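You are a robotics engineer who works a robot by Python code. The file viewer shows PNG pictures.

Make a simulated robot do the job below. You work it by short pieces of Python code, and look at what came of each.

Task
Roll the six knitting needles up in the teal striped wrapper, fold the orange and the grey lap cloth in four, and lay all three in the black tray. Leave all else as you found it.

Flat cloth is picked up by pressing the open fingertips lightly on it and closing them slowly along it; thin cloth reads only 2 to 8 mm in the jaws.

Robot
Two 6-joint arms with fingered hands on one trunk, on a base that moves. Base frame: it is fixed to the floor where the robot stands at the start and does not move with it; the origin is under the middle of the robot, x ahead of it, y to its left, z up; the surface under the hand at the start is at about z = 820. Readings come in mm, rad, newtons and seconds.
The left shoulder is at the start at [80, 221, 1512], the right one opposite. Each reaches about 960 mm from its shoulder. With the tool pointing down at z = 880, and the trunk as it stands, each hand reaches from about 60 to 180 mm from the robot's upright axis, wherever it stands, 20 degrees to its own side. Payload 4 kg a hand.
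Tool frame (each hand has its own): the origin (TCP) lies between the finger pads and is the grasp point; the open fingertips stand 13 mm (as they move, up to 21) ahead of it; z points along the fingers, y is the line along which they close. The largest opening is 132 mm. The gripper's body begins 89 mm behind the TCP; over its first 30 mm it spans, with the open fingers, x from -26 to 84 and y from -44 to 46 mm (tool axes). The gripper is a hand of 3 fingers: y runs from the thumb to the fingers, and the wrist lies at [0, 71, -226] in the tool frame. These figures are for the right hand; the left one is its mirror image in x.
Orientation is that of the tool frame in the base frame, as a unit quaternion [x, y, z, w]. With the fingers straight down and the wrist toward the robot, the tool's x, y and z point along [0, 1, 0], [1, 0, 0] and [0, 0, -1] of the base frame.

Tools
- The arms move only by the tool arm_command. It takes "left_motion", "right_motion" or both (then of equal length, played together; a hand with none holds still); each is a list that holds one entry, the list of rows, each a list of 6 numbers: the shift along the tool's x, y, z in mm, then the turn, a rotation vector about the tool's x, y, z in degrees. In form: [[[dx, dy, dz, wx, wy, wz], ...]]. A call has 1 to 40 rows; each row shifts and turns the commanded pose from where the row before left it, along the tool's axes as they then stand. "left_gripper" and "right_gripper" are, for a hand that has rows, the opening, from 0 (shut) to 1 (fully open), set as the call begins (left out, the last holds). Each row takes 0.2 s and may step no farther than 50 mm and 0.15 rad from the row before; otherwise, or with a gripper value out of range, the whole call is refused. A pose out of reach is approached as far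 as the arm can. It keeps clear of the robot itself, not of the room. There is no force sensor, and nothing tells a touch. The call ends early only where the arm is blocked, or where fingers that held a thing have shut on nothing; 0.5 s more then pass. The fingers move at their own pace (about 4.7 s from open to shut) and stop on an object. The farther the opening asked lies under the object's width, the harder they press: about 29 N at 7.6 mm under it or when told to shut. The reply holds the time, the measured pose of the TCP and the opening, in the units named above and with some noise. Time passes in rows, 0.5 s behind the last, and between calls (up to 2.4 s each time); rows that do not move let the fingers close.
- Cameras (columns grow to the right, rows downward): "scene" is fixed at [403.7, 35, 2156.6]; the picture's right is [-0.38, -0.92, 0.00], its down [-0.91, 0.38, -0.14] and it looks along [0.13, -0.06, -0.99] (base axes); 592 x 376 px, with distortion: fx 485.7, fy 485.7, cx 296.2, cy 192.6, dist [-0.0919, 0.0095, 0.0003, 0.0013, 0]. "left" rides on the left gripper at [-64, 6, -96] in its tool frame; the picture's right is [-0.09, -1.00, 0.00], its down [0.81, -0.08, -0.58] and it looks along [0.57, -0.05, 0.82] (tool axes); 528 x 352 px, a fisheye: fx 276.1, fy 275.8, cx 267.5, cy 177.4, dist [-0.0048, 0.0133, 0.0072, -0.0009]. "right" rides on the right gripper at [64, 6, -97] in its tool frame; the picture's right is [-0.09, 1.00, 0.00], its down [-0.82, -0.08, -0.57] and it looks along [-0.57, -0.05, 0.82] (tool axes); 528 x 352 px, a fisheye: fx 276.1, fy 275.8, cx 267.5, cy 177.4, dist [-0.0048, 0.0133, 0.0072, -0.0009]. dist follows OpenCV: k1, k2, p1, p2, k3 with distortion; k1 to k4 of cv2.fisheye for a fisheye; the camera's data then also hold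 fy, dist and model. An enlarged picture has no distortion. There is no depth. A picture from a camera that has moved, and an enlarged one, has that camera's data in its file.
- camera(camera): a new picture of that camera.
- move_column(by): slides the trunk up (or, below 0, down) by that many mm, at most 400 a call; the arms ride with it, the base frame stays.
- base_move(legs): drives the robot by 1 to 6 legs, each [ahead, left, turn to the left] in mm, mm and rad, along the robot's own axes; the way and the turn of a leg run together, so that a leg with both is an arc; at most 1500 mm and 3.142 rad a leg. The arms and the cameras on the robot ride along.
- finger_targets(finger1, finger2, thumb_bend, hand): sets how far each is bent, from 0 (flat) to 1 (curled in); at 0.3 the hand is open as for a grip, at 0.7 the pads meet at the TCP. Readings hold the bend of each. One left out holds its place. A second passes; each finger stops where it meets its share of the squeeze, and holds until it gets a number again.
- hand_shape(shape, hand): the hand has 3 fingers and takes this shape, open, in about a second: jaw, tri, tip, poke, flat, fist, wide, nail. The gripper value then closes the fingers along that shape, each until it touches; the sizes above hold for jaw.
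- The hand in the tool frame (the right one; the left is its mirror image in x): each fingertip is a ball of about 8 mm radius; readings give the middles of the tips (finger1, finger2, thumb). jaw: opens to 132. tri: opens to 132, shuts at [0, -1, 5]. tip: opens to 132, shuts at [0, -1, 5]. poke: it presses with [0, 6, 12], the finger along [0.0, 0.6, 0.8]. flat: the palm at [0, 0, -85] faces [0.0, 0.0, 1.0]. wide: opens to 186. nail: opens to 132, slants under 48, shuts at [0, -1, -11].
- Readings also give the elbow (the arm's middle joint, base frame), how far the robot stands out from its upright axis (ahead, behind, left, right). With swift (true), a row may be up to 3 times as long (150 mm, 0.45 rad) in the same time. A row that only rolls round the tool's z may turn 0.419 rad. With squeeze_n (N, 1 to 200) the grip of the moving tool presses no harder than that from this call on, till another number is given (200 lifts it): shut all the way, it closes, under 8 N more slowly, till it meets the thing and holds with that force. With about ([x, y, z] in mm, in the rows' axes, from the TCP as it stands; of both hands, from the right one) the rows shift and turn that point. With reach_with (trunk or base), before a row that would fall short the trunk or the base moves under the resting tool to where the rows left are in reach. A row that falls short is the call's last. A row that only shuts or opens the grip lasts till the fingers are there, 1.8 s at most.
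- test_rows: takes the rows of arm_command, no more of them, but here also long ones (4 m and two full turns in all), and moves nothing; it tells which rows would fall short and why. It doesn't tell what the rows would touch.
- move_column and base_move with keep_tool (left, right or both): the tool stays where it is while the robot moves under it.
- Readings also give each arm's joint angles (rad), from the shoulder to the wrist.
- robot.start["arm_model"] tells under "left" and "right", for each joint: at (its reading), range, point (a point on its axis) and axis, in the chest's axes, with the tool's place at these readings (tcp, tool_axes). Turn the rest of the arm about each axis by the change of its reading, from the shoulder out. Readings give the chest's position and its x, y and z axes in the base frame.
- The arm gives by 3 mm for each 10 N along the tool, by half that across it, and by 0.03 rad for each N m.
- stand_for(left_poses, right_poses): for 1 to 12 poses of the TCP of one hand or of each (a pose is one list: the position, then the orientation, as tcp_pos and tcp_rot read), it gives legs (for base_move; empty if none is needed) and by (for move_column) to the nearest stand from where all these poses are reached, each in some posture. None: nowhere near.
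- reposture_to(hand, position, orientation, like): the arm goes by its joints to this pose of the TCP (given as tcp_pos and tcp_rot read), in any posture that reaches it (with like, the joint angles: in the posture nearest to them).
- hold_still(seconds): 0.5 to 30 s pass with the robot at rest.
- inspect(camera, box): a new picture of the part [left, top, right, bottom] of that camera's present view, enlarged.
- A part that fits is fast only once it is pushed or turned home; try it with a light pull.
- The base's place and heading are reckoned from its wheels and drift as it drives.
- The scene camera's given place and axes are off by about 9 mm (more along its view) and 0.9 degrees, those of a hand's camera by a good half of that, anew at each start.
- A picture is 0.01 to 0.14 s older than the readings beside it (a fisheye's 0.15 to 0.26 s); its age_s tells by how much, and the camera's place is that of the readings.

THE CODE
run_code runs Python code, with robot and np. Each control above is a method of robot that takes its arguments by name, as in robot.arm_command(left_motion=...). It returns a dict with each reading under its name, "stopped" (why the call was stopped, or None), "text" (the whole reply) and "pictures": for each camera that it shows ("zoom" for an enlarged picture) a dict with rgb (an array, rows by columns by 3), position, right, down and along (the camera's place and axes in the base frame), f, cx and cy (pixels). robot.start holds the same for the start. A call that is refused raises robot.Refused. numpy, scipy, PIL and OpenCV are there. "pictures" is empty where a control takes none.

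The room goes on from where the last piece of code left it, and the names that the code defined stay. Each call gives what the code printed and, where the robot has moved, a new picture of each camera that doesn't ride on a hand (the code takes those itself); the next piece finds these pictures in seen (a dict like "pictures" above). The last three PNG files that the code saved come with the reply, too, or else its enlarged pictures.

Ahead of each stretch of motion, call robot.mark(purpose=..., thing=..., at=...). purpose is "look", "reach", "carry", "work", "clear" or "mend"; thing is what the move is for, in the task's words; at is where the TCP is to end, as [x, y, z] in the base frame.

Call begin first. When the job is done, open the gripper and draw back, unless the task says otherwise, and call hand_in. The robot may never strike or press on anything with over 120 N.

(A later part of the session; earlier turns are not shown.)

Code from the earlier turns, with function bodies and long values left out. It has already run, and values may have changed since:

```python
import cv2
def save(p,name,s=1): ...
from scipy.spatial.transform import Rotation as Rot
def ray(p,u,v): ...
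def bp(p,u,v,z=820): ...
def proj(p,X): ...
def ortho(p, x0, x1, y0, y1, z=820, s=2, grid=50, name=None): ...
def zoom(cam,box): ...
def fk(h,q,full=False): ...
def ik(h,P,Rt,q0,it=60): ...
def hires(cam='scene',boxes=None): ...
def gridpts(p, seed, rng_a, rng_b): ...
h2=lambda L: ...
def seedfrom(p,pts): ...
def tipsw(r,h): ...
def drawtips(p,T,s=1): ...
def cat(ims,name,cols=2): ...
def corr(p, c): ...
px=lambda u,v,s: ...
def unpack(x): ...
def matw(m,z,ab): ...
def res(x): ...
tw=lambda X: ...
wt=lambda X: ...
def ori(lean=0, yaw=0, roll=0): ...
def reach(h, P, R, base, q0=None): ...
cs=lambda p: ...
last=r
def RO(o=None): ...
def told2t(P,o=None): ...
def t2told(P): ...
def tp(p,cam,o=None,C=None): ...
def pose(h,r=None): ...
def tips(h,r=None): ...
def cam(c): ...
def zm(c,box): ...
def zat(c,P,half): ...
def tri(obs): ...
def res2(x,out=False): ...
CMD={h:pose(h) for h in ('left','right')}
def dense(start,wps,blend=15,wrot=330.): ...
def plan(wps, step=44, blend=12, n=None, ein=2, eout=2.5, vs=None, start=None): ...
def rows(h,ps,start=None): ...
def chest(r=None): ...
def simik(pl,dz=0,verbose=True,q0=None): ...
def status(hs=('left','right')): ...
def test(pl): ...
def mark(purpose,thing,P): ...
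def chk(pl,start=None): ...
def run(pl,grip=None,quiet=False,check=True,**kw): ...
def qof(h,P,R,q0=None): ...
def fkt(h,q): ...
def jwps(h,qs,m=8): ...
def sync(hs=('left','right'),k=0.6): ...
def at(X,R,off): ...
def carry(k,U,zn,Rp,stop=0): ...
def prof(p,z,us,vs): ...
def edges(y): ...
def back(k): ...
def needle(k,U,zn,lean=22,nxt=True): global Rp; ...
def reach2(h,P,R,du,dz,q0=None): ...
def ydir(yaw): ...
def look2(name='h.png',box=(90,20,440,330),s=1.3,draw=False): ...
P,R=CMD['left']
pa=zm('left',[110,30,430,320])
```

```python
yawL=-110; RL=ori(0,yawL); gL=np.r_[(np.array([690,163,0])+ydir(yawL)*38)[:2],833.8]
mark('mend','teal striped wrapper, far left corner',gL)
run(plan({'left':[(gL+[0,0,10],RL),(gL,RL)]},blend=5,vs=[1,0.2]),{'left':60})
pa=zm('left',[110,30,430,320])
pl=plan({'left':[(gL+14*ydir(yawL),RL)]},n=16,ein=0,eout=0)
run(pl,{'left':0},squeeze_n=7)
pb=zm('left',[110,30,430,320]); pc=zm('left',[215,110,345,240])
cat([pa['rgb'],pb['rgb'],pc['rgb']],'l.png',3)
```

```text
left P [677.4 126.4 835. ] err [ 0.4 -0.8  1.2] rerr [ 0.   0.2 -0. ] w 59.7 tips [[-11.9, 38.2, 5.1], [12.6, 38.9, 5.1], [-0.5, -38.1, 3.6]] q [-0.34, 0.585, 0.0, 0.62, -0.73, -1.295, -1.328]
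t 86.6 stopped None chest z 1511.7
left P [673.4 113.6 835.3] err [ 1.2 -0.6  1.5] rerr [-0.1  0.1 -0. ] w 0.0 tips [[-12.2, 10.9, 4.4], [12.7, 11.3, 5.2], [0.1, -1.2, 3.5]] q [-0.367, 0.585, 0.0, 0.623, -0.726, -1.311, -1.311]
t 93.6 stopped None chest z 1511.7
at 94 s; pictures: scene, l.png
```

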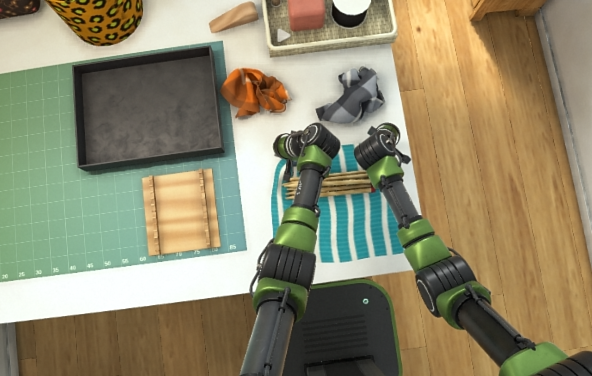

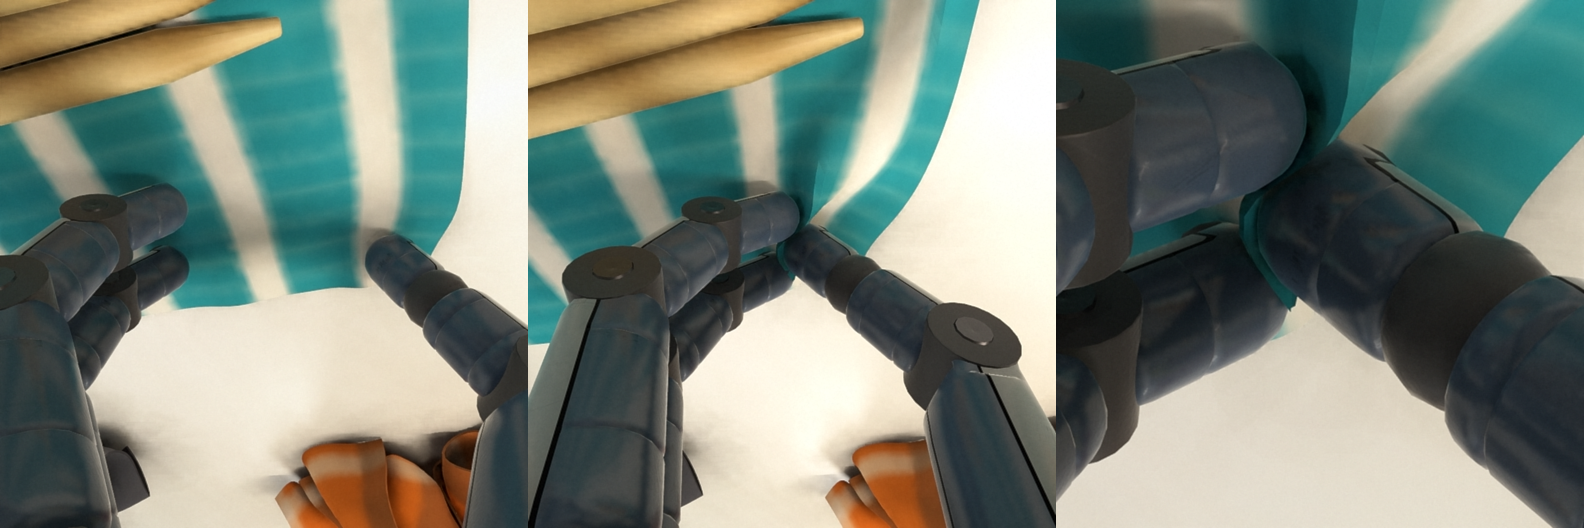

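```python
def rv(deg): return Rot.from_euler('y',-deg,degrees=True).as_matrix()  # >0: fingers swing to point ahead
print(rv(30)@[0,0,-1])
RL=CMD['left'][1]; RR=CMD['right'][1]
W={'left':[((668,118,850),rv(3)@RL),((648,128,873),rv(10)@RL),((615,135,884),rv(18)@RL)],
   'right':[((660,-126,850),rv(3)@RR),((643,-129,872),rv(10)@RR),((613,-131,882),rv(18)@RR)]}
pl=plan(W,blend=8,step=14); simik(pl)
mark('work','teal striped wrapper',W['left'][-1][0])
run(pl,{'left':0,'right':0},squeeze_n=25)
ps=look2(box=(60,0,470,350))
ZS=zm('scene',[240,120,430,280]); save(ZS,'s.png',2)
```

```text
[ 0.5    0.    -0.866]
left n 10 max err 0.1 at 1 qmin [-0.43  0.12  0.    0.62 -0.84 -1.4  -1.36] qmax [-0.36  0.58  0.    1.4  -0.73 -1.3  -1.27] dq 0.15
right n 10 max err 0.2 at 8 qmin [-0.31  0.    0.    1.   -0.85 -1.07 -1.85] qmax [-0.26  0.35  0.    1.51 -0.69 -1.01 -1.69] dq 0.09
left P [615.1 134.1 884.7] err [ 0.1 -0.9  0.7] rerr [-0.3  0.3  0.2] w 0.0 tips [[-11.7, 9.7, 3.8], [11.4, 9.4, 6.1], [0.9, 0.8, 3.0]] q [-0.429, 0.112, 0.0, 1.424, -0.836, -1.401, -1.278]
right P [ 612.6 -130.9  882.5] err [-0.4  0.1  0.5] rerr [-0.1 -0.2 -0.1] w 0.0 tips [[11.0, 0.6, 3.9], [-12.5, 5.8, 5.3], [0.5, -1.6, 3.1]] q [-0.319, -0.01, 0.0, 1.534, -0.85, -1.014, -1.686]
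t 96.4 stopped None chest z 1511.6
at 96 s; pictures: scene, h.png, s.png
```

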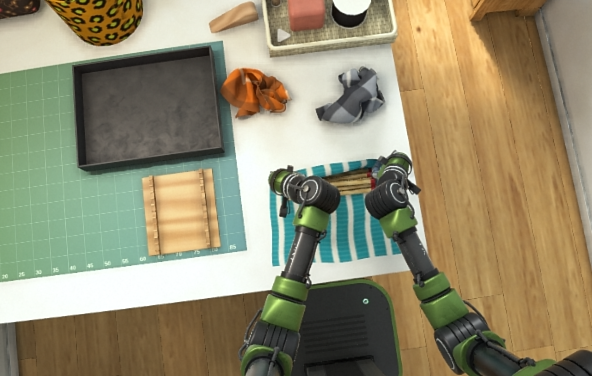

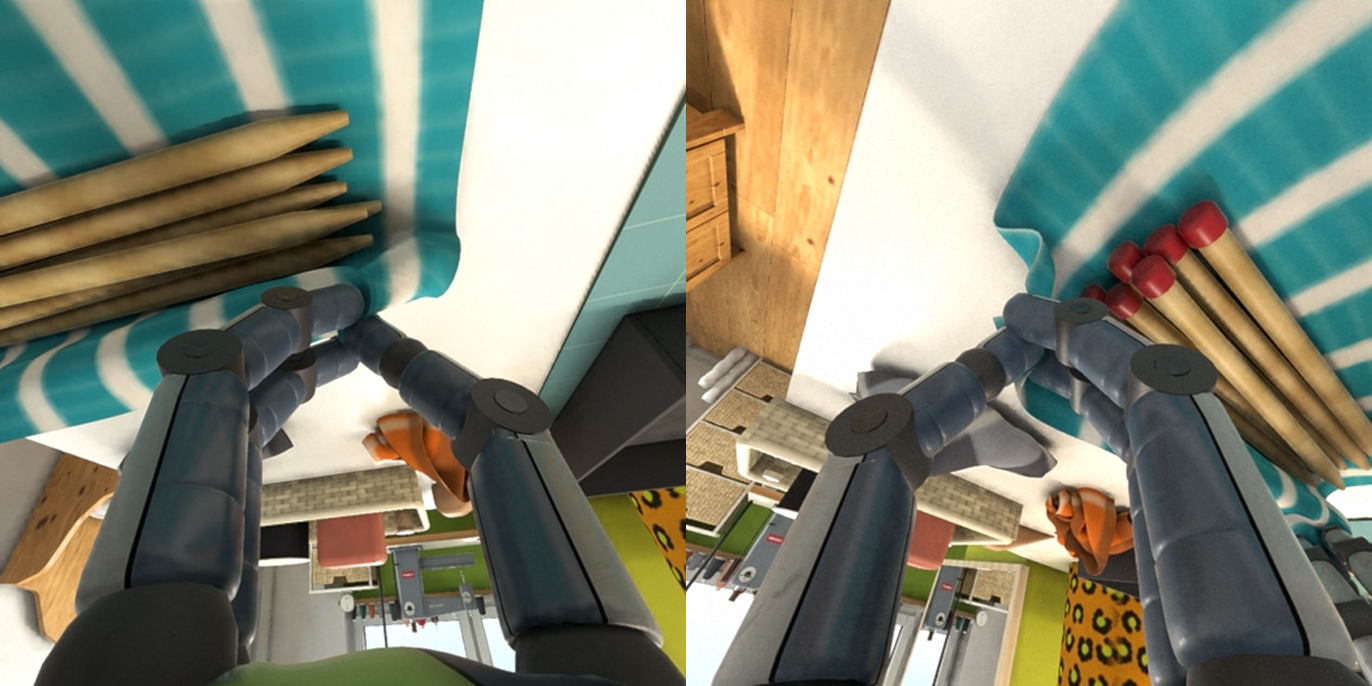

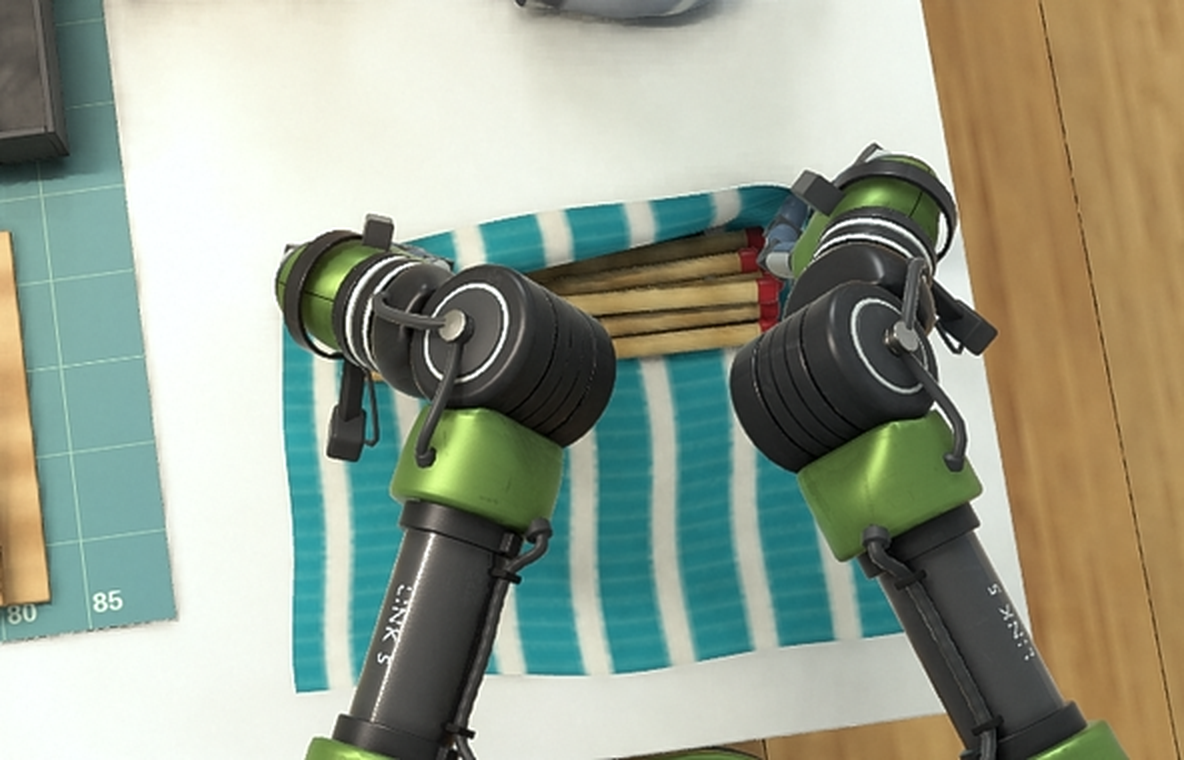

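```python
o0=ortho(ZS,350,720,-220,240,z=830,s=1.5)
W={'left':[((575,138,876),rv(26)@RL),((541,139,856),rv(32)@RL)],
   'right':[((573,-134,875),rv(26)@RR),((538,-135,856),rv(32)@RR)]}
pl=plan(W,blend=10,step=14); simik(pl)
mark('work','teal striped wrapper',W['left'][-1][0])
run(pl)
ps=look2(box=(60,0,470,350))
ZS=zm('scene',[240,120,430,280]); o1=ortho(ZS,350,720,-220,240,z=830,s=1.5); cat([o0,o1],'s.png')
```

```text
left n 9 max err 0.2 at 7 qmin [-0.58 -0.14  0.    1.41 -1.03 -1.39 -1.26] qmax [-0.43  0.11  0.    1.53 -0.85 -1.31 -0.88] dq 0.07
right n 9 max err 0.0 at 0 qmin [-0.44 -0.25  0.    1.52 -1.22 -1.   -1.67] qmax [-0.32 -0.01  0.    1.6  -0.86 -0.91 -1.17] dq 0.09
left P [541.  137.3 857.5] err [-0.  -1.7  1.5] rerr [-0.4  0.2  0.1] w 0.0 tips [[-11.7, 9.7, 3.8], [11.4, 9.4, 6.1], [0.9, 0.8, 3.0]] q [-0.585, -0.145, 0.0, 1.538, -1.025, -1.323, -0.885]
right P [ 536.6 -134.4  856.9] err [-1.4  0.6  0.9] rerr [-0.1 -0.1 -0. ] w 0.0 tips [[12.2, 2.2, 4.0], [-12.5, 5.8, 5.3], [0.5, -0.9, 3.6]] q [-0.445, -0.267, 0.0, 1.597, -1.223, -0.916, -1.161]
t 98.7 stopped None chest z 1511.6
at 99 s; pictures: scene, h.png, s.png
```

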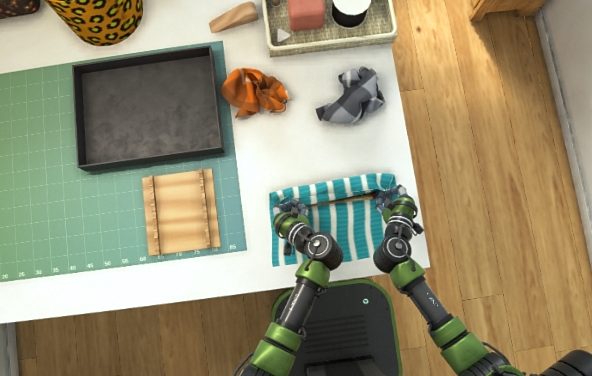

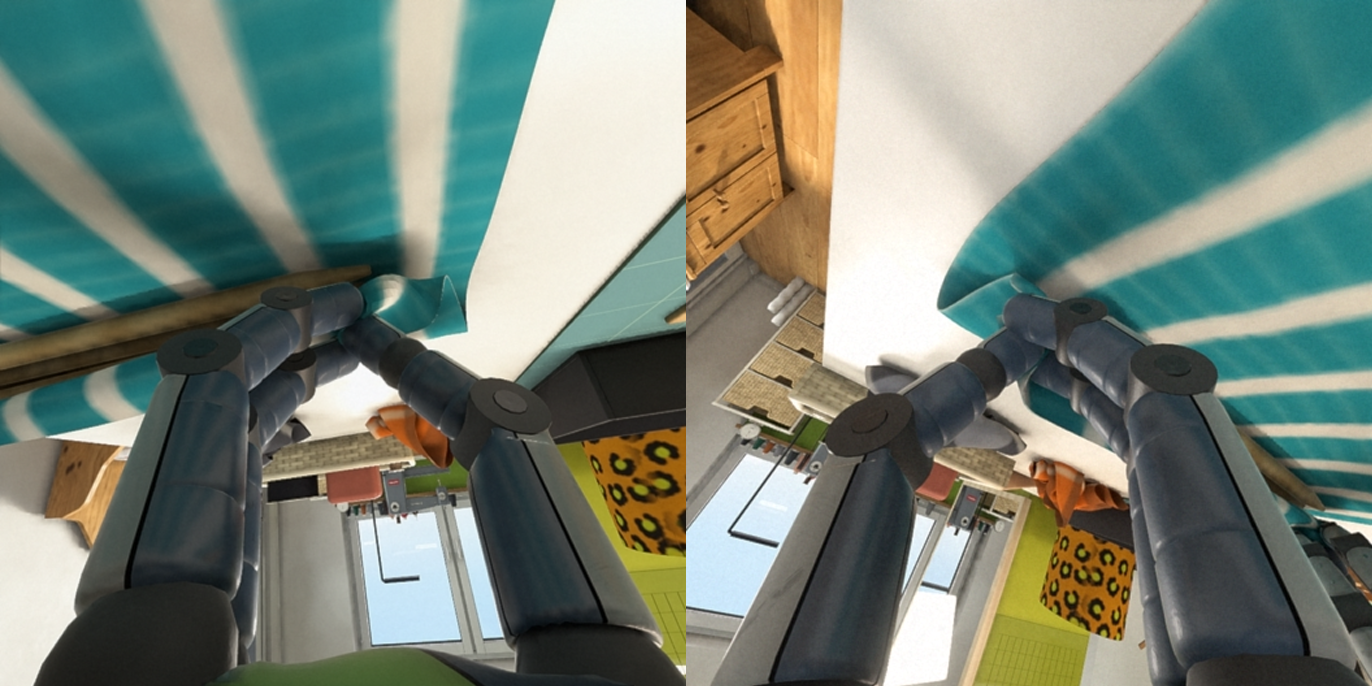

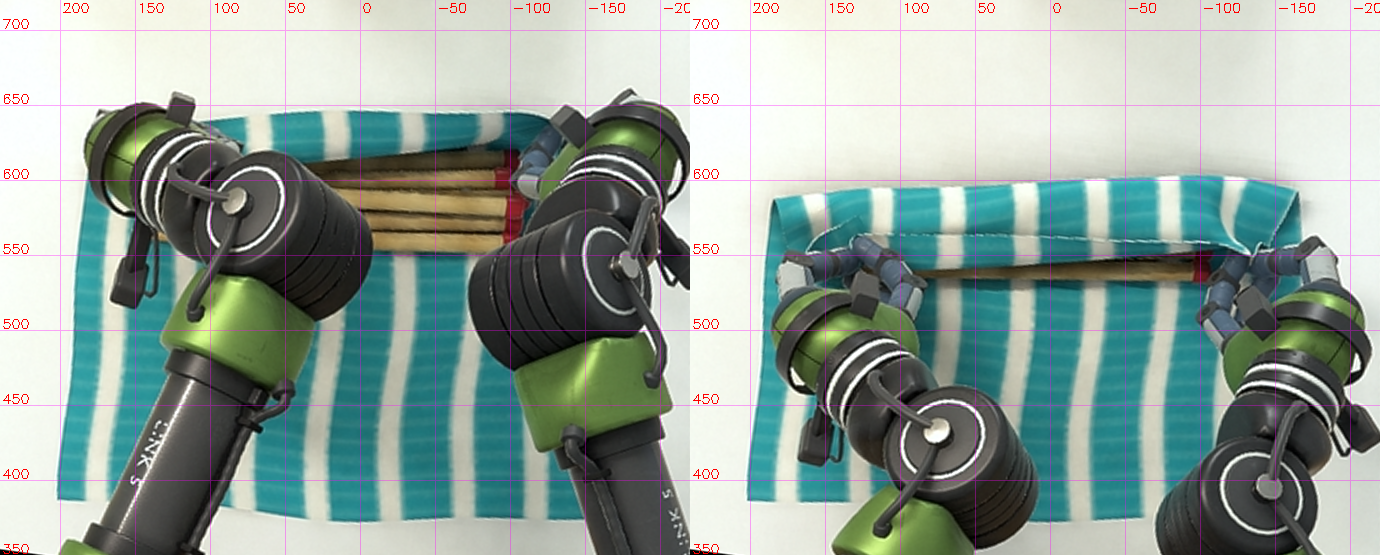

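```python
W={'left':[((523,139,846),rv(33)@RL)],'right':[((521,-135,846),rv(33)@RR)]}
mark('work','teal striped wrapper',W['left'][-1][0])
run(plan(W,n=4,ein=1,eout=2))
ZS=zm('scene',[240,140,430,280]); o0=ortho(ZS,350,680,-220,240,z=835,s=1.5)
mark('clear','teal striped wrapper',(515,139,870))
run({h:[CMD[h]] for h in CMD},{'left':34,'right':26},quiet=True)
W={'left':[((512,137,862),rv(32)@RL),((525,120,893),rv(20)@ori(0,-145)),((555,100,892),ori(-6,-180))],
   'right':[((510,-133,862),rv(32)@RR),((525,-105,893),rv(20)@ori(0,158)),((557,-72,892),ori(-6,180))]}
pl=plan(W,blend=10,vs=[0.4,1,1]); simik(pl)
mark('reach','needles in the wrapper',W['left'][-1][0])
run(pl,{'left':90,'right':90}); sync(k=0.5)
ps=look2(box=(60,0,470,350))
ZS=zm('scene',[240,140,430,280]); o1=ortho(ZS,350,680,-220,240,z=835,s=1.5); cat([o0,o1],'s.png')
```

```text
left P [523.4 137.4 848. ] err [ 0.4 -1.6  2. ] rerr [-0.3  0.1  0. ] w 0.0 tips [[-12.5, 10.9, 4.1], [11.4, 9.4, 6.1], [0.9, 0.8, 3.0]] q [-0.623, -0.18, 0.0, 1.532, -1.045, -1.33, -0.813]
right P [ 519.4 -134.4  847.1] err [-1.6  0.6  1.1] rerr [-0.1 -0.   0.2] w 0.0 tips [[12.2, 2.2, 4.0], [-12.5, 5.8, 5.3], [0.5, -0.9, 3.6]] q [-0.476, -0.298, 0.0, 1.585, -1.274, -0.927, -1.079]
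t 100.0 stopped None chest z 1511.6
left n 14 max err 0.1 at 13 qmin [-0.63 -0.2   0.    1.53 -1.05 -1.36 -2.58] qmax [-0.42 -0.07  0.    1.72 -0.39 -0.89 -0.82] dq 0.19
right n 14 max err 0.0 at 13 qmin [-0.49 -0.32  0.    1.58 -1.26 -0.95 -2.67] qmax [-0.37 -0.08  0.    1.77 -0.34 -0.81 -1.09] dq 0.15
left P [554.8  99.5 893. ] err [-0.2 -0.5  1. ] rerr [-0.1  0.3  0. ] w 89.1 tips [[-12.3, 53.3, 5.2], [11.8, 51.6, 5.0], [0.6, -53.6, 3.8]] q [-0.422, -0.077, 0.0, 1.689, -0.389, -0.899, -2.58]
right P [555.4 -72.7 892.9] err [-1.6 -0.7  0.9] rerr [ 0.2 -0.4 -0.1] w 91.5 tips [[11.9, 52.9, 4.5], [-11.8, 53.1, 5.0], [-0.3, -54.5, 5.6]] q [-0.37, -0.098, 0.0, 1.709, -0.342, -0.862, -2.656]
t 105.1 stopped None chest z 1511.6
at 105 s; pictures: scene, h.png, s.png
```

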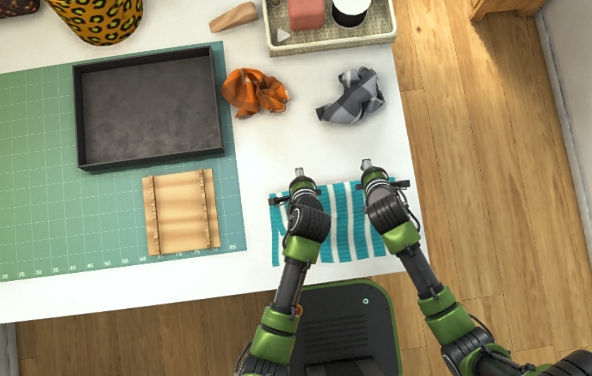

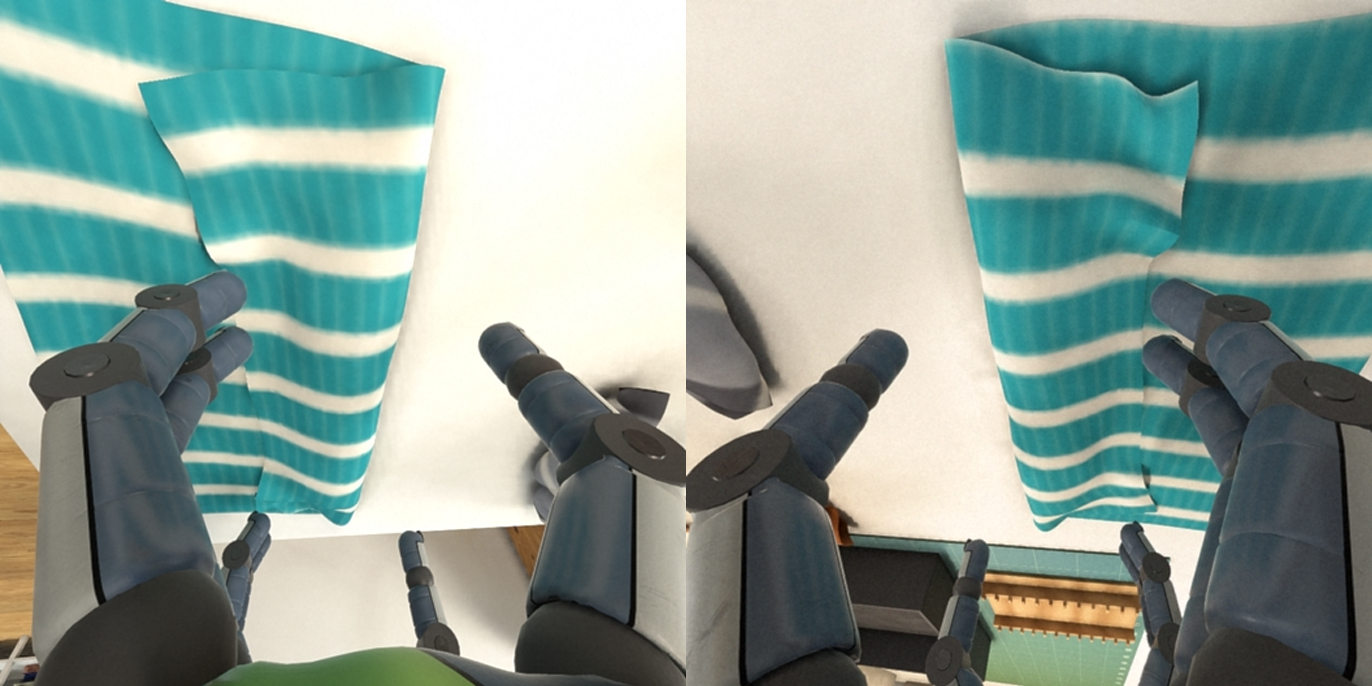

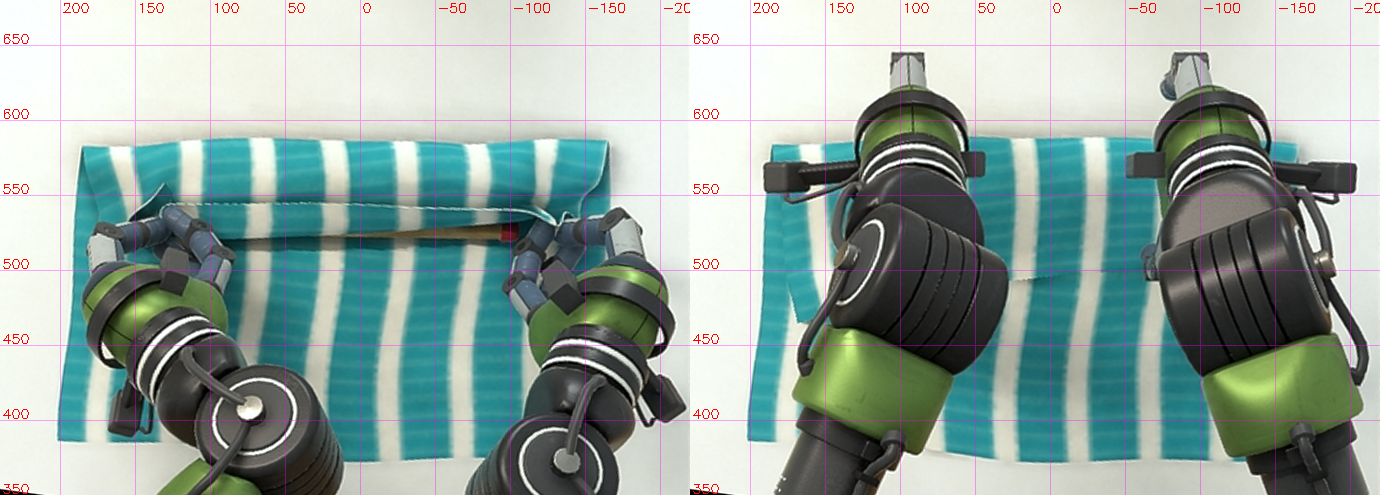

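```python
def samp(p,U,V,Z):
    uv=proj(p,np.stack([U.ravel(),V.ravel(),np.broadcast_to(Z,U.shape).ravel()],-1)).astype(np.float32)
    return cv2.remap(np.array(p['rgb']).astype(np.float32),uv[:,0].reshape(U.shape),uv[:,1].reshape(U.shape),cv2.INTER_LINEAR)
def section(cams,u0,u1,v0,v1,zs=np.arange(818,870,0.5)):
    us=np.arange(u0,u1,1.); vs=np.arange(v0,v1,0.5); U,V=np.meshgrid(us,vs,indexing='ij'); C=[]
    for z in zs:
        f=[]
        for p in cams:
            im=samp(p,U,V,z); f.append(np.clip((im[...,0]/(im[...,1]+1)-0.45)/0.45,0,1))
        c=sum(np.abs(f[i]-f[j]).mean(1) for i in range(len(f)) for j in range(i)); C.append(c)
    C=np.array(C); return us,zs,C
def showsec(secs,name,s=6):
    ims=[]
    for us,zs,C in secs:
        im=cv2.resize((255*np.clip(C/np.percentile(C,60),0,1))[::-1].astype(np.uint8),(len(us)*s,int((zs[-1]-zs[0]+0.5)*s)),interpolation=cv2.INTER_LINEAR); im=np.stack([im]*3,-1).copy()
        for u in us[us%10==0]: x=int((u-us[0]+.5)*s); cv2.line(im,(x,0),(x,im.shape[0]),(90,90,255),1); cv2.putText(im,str(int(u)),(x+1,12),0,0.4,(255,0,0),1)
        for z in zs[zs%10==0]: y=int((zs[-1]-z+.25)*s); cv2.line(im,(0,y),(im.shape[1],y),(90,90,255),1); cv2.putText(im,str(int(z)),(1,y-1),0,0.4,(255,0,0),1)
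        ims.append(im)
    cat(ims,name,1)
showsec([section([ps[0],ps[1],ZS],460,620,-35,30),section([ps[0],ps[1]],460,620,-60,90),section([ps[0],ps[1]],460,620,30,130)],'sec.png')
cat([ortho(ps[0],430,620,-200,220,z=832,s=3,grid=20),ortho(ps[1],430,620,-200,220,z=832,s=3,grid=20)],'o.png',1)
```

```text
at 105 s; pictures: sec.png, o.png
```

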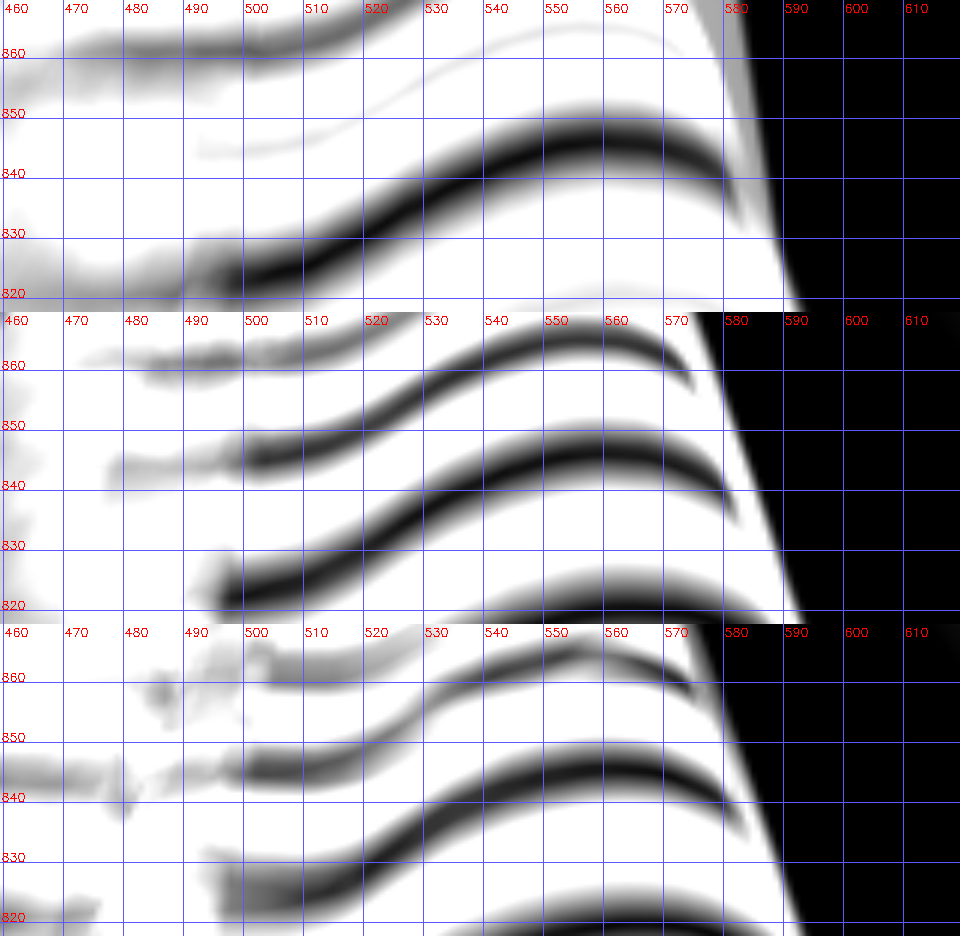

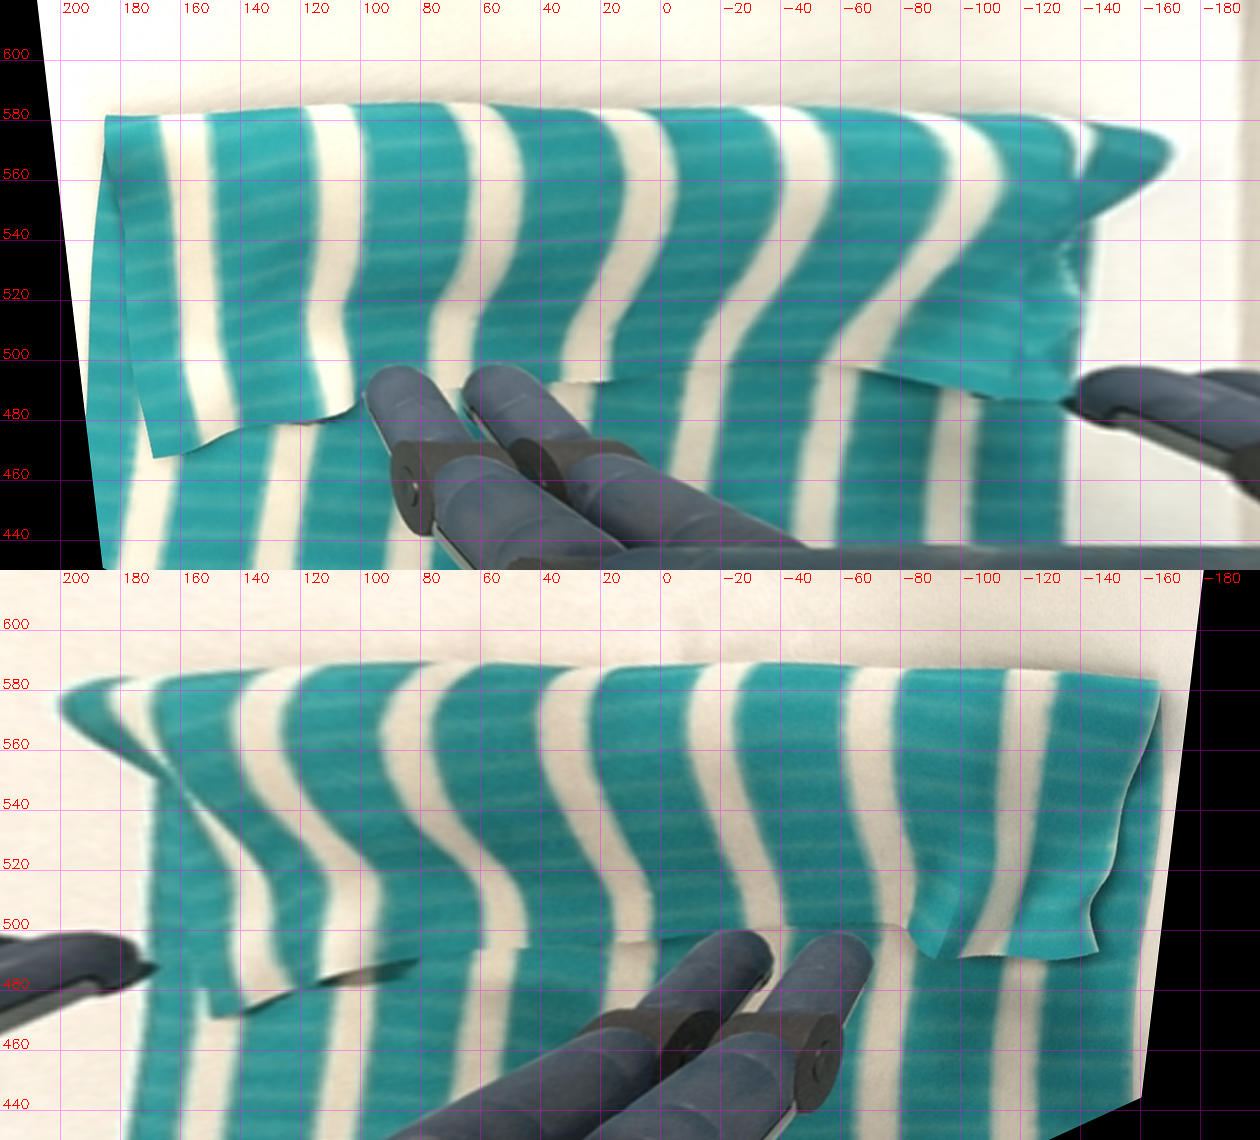

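```python
VL,VR=96.,-72.
def both(u,z,lean,dl=0,dr=0): return {'left':(np.array([u+dl,VL,z],float),ori(lean,-180)),'right':(np.array([u+dr,VR,z],float),ori(lean,180))}
def seq(L): return {h:[x[h] for x in L] for h in ('left','right')}
mark('reach','needles in the wrapper',(552,VL,838))
run(plan(seq([both(552,862,-1),both(552,838.3,0)]),blend=6,vs=[1,0.5],step=25),{'left':77,'right':77},squeeze_n=12)
mark('work','needles in the wrapper',(570,VL,838))
pl=plan(seq([both(570,838.3,0)]),n=8,ein=0,eout=0)
for h in pl: pl[h]+=[pl[h][-1]]*2
run(pl,{'left':24,'right':24},squeeze_n=12)
ps=look2(box=(60,0,470,350))
ZS=zm('scene',[240,140,430,280]); o1=ortho(ZS,350,680,-220,240,z=835,s=2,name='s.png')
showsec([section([ps[0],ps[1],ZS],480,630,-20,30)],'sec.png')
```

```text
left P [551.7  95.9 838.3] err [-0.3 -0.1 -0. ] rerr [ 0.1 -0.2 -0.1] w 76.5 tips [[-12.5, 45.8, 5.8], [12.2, 45.0, 5.0], [0.2, -48.1, 3.9]] q [-0.412, -0.012, 0.0, 1.484, -0.363, -0.846, -2.566]
right P [551.6 -72.5 838.8] err [-0.4 -0.5  0.5] rerr [ 0.1 -0.2 -0.1] w 77.1 tips [[12.1, 46.4, 5.4], [-13.0, 46.5, 5.4], [-0.3, -47.0, 4.7]] q [-0.351, -0.031, 0.0, 1.506, -0.298, -0.824, -2.667]
t 106.7 stopped None chest z 1511.6
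left P [569.8  94.9 843.2] err [-0.2 -1.1  4.9] rerr [-0.2 -0.  -0.1] w 23.1 tips [[-11.4, 17.3, 4.5], [11.5, 16.9, 4.8], [-0.4, -15.3, 2.0]] q [-0.391, 0.038, 0.0, 1.438, -0.337, -0.848, -2.599]
right P [569.6 -71.8 841.9] err [-0.4  0.2  3.6] rerr [ 0.2 -0.1 -0.1] w 28.5 tips [[11.9, 20.6, 5.4], [-12.8, 20.7, 4.8], [0.4, -20.0, 2.6]] q [-0.335, 0.019, 0.0, 1.457, -0.284, -0.822, -2.69]
t 109.3 stopped None chest z 1511.7
at 111 s; pictures: scene, h.png, s.png, sec.png
```

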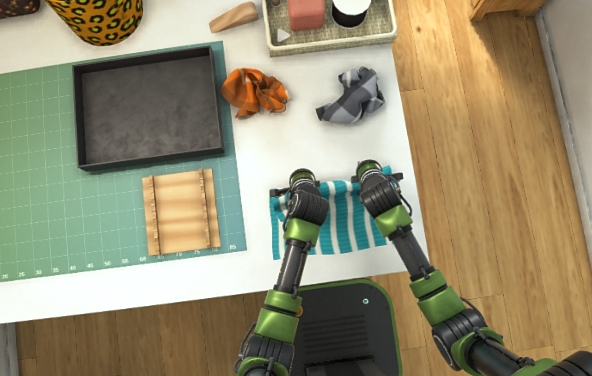

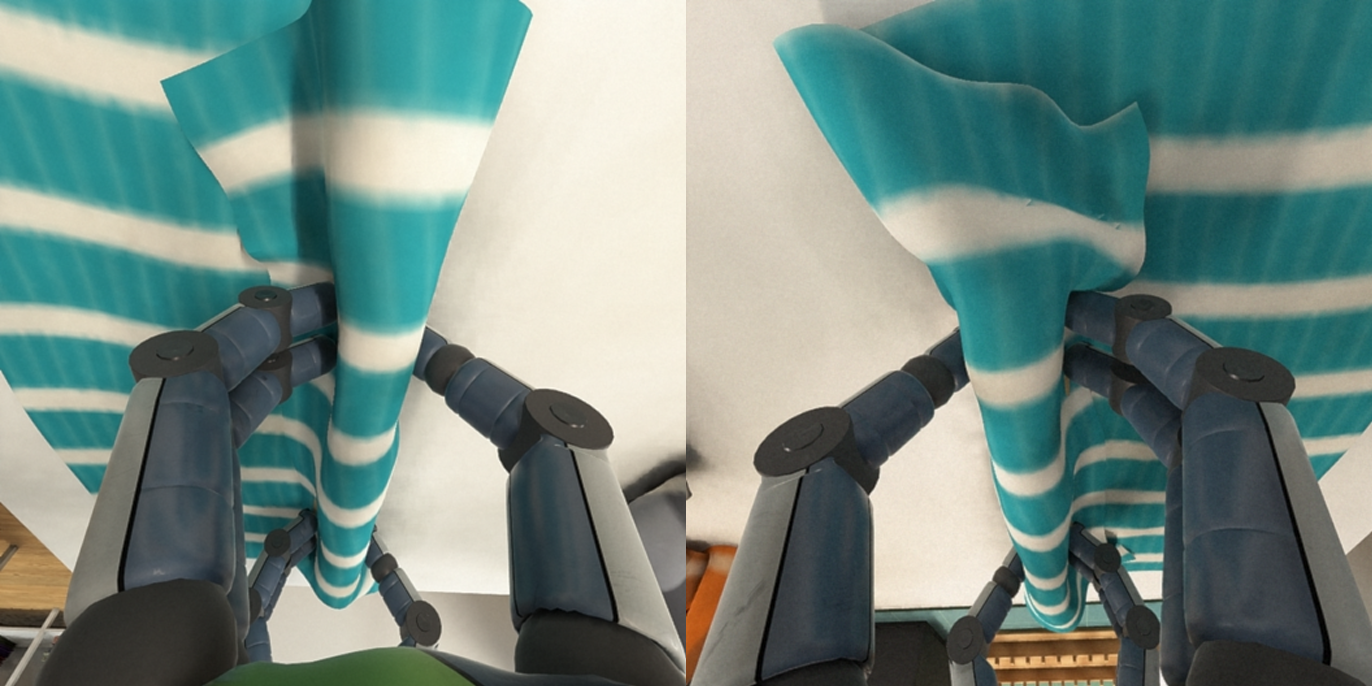

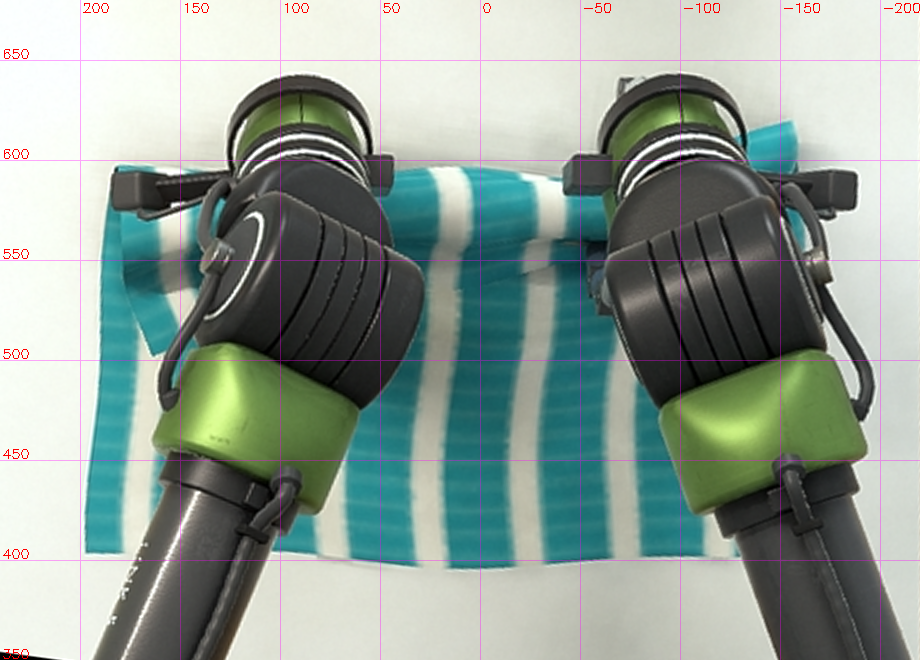

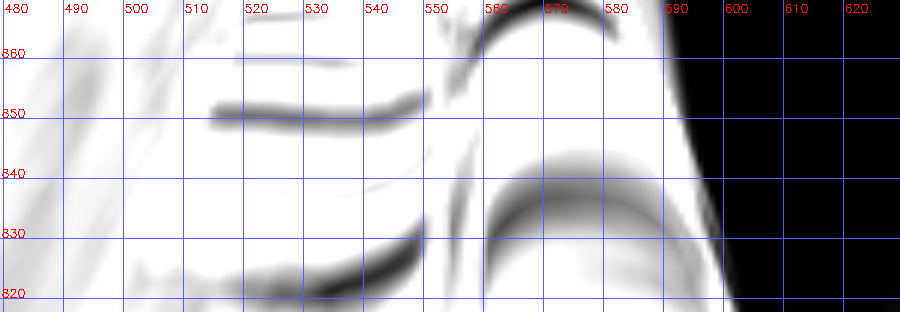

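```python
def intool(h,p,uv,x):
    P,R=pose(h); o=R.T@(p['position']-P); d=R.T@ray(p,*uv)[0]; return o+d*(x-o[0])/d[0]
for nm,uv,x in [('PIP',(175,352),-23),('PIP rim',(130,358),-22),('PIP rim2',(222,352),-22),('DIP',(265,297),-21),('DIPrim',(238,298),-20.5),('thumb PIP',(567,412),-12),('thumb rim',(612,432),-11)]:
    print(nm,intool('left',ps[0],px(*uv,1.3),x).round(1))
showsec([section([ps[0],ps[1],ZS],480,630,-30,40,np.arange(818,890,0.5)),section([ps[0],ZS],480,630,-30,40,np.arange(818,890,0.5))],'sec.png')
pa=zm('left',[190,170,350,330]); pb=zm('right',[190,170,350,330]); cat([drawtips(pa,[],1.3),drawtips(pb,[],1.3)],'h.png')
```

```text
PIP [-23.   44.8 -47. ]
PIP rim [-22.   52.8 -48.7]
PIP rim2 [-22.   36.7 -44.5]
DIP [-21.   34.4 -15.4]
DIPrim [-20.5  41.8 -16.5]
thumb PIP [-12.  -43.2 -44.2]
thumb rim [-11.  -51.8 -48.7]
at 111 s; pictures: sec.png, h.png
```

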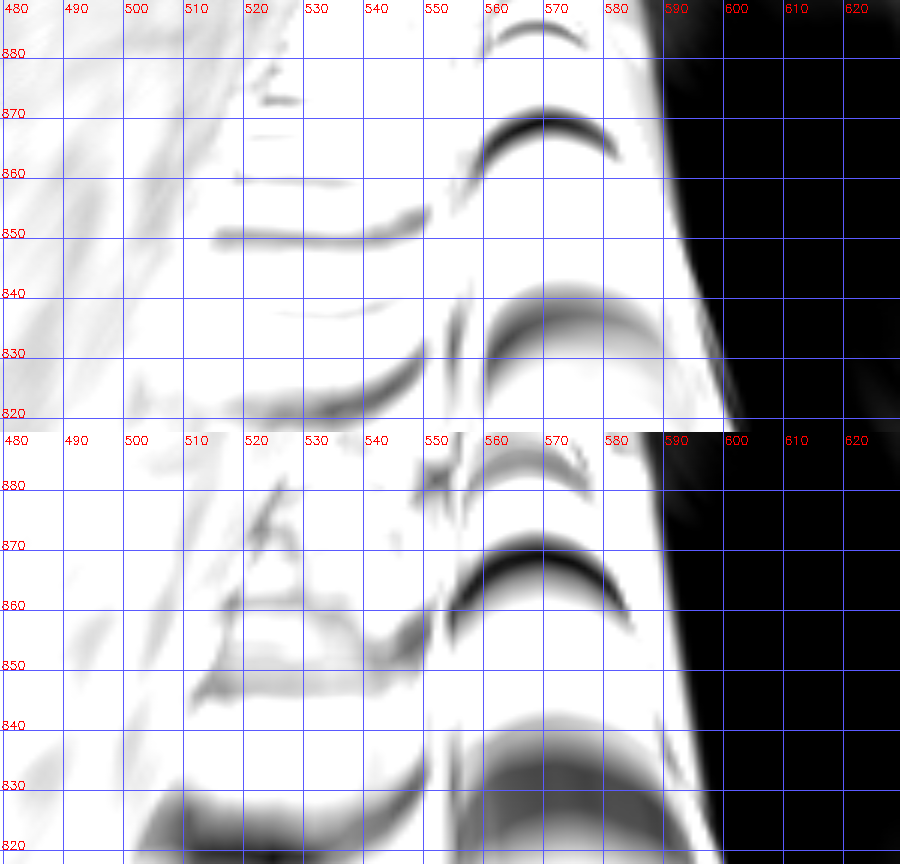

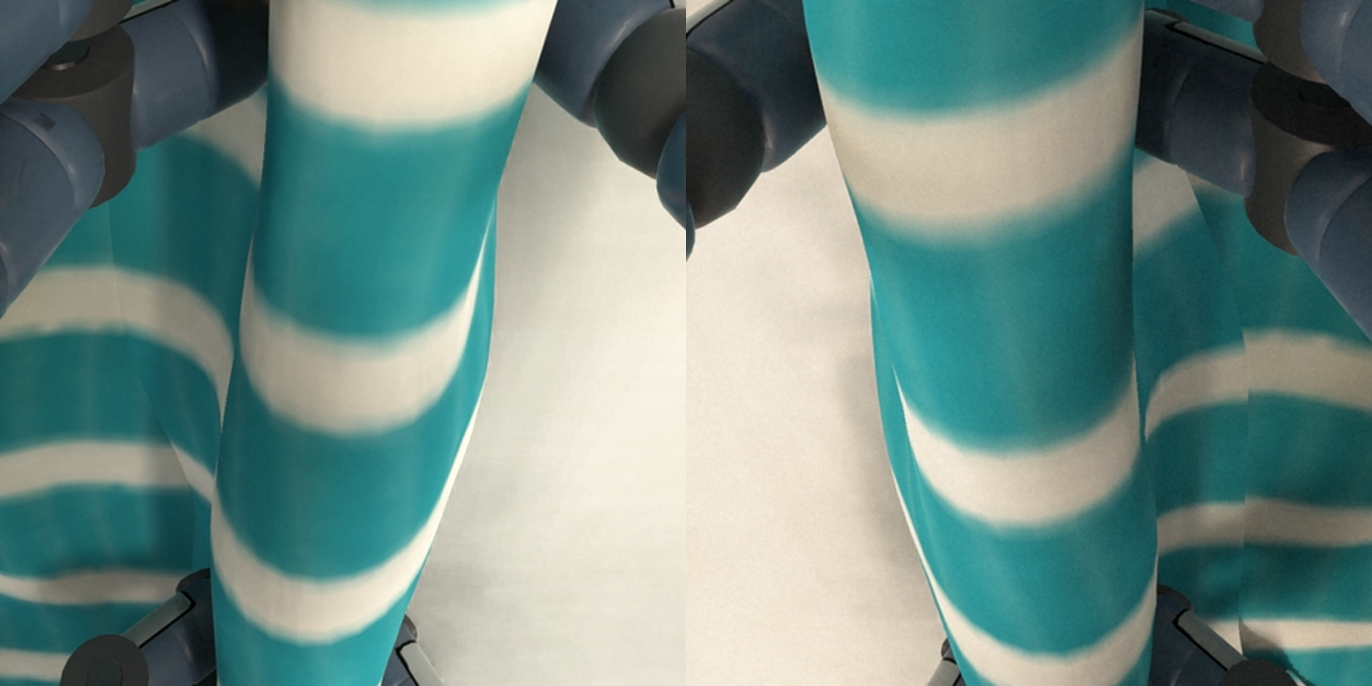

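```python
def tippose(h,F=None,T=None,lam=0,d=36,v=None):
    # flipped hand; F: front finger tips (u,z), T: thumb tip; lam<0 fingers point ahead; d: distance of the tips' middles
    R=ori(lam,-180 if h=='left' else 180); v={'left':VL,'right':VR}[h] if v is None else v
    if F is not None: return at([F[0],v,F[1]],R,[0,d/2,4.7])
    return at([T[0],v,T[1]],R,[0,-d/2,3.8])
dd={'left':33.5,'right':40}; Fu={'left':553,'right':549.5}
W={h:[tippose(h,F=(Fu[h]-du,z),lam=l,d=dd[h]) for du,z,l in [(1.5,835.5,-10),(5,834.5,-28),(9,833.5,-48)]] for h in ('left','right')}
pl=plan(W,blend=10,step=34,ein=1.5,eout=1.5); simik(pl)
mark('work','roll of needles',W['left'][-1][0])
run(pl)
print(tips('left').round(1),tips('right').round(1))
ps=look2(box=(60,0,470,350))
ZS=zm('scene',[240,140,430,280]); o1=ortho(ZS,350,680,-220,240,z=845,s=2.4,name='s.png')
showsec([section([ps[0],ps[1],ZS],480,630,-30,50,np.arange(818,890,0.5))],'sec.png')
```

```text
left n 10 max err 0.2 at 7 qmin [-0.64 -0.2   0.    1.29 -2.07 -0.8  -2.57] qmax [-0.39  0.03  0.    1.5  -0.37 -0.52 -0.89] dq 0.28
right n 10 max err 0.2 at 4 qmin [-0.55 -0.24  0.    1.33 -2.17 -0.78 -2.67] qmax [-0.34  0.02  0.    1.52 -0.31 -0.44 -0.83] dq 0.34
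left P [551.9  95.4 849.5] err [ 0.1 -0.6  0.4] rerr [-0.1  0.  -0.2] w 20.1 tips [[-12.6, 18.1, 4.6], [12.4, 18.8, 6.3], [0.2, -18.2, 3.9]] q [-0.649, -0.209, 0.0, 1.311, -2.065, -0.763, -0.902]
right P [550.5 -72.4 851.6] err [ 0.1 -0.4  0.1] rerr [ 0.   0.3 -0.2] w 19.2 tips [[10.5, 17.8, 4.8], [-11.6, 17.3, 4.5], [0.4, -18.5, 5.1]] q [-0.562, -0.248, 0.0, 1.353, -2.155, -0.684, -0.841]
t 113.1 stopped None chest z 1511.6
[[543.2 107.9 832.9]
 [543.9  82.9 831.3]
 [566.9  95.1 860.4]] [[542.  -82.9 835.2]
 [542.2 -60.8 835.8]
 [566.7 -72.8 861.9]]
at 113 s; pictures: scene, h.png, s.png, sec.png
```

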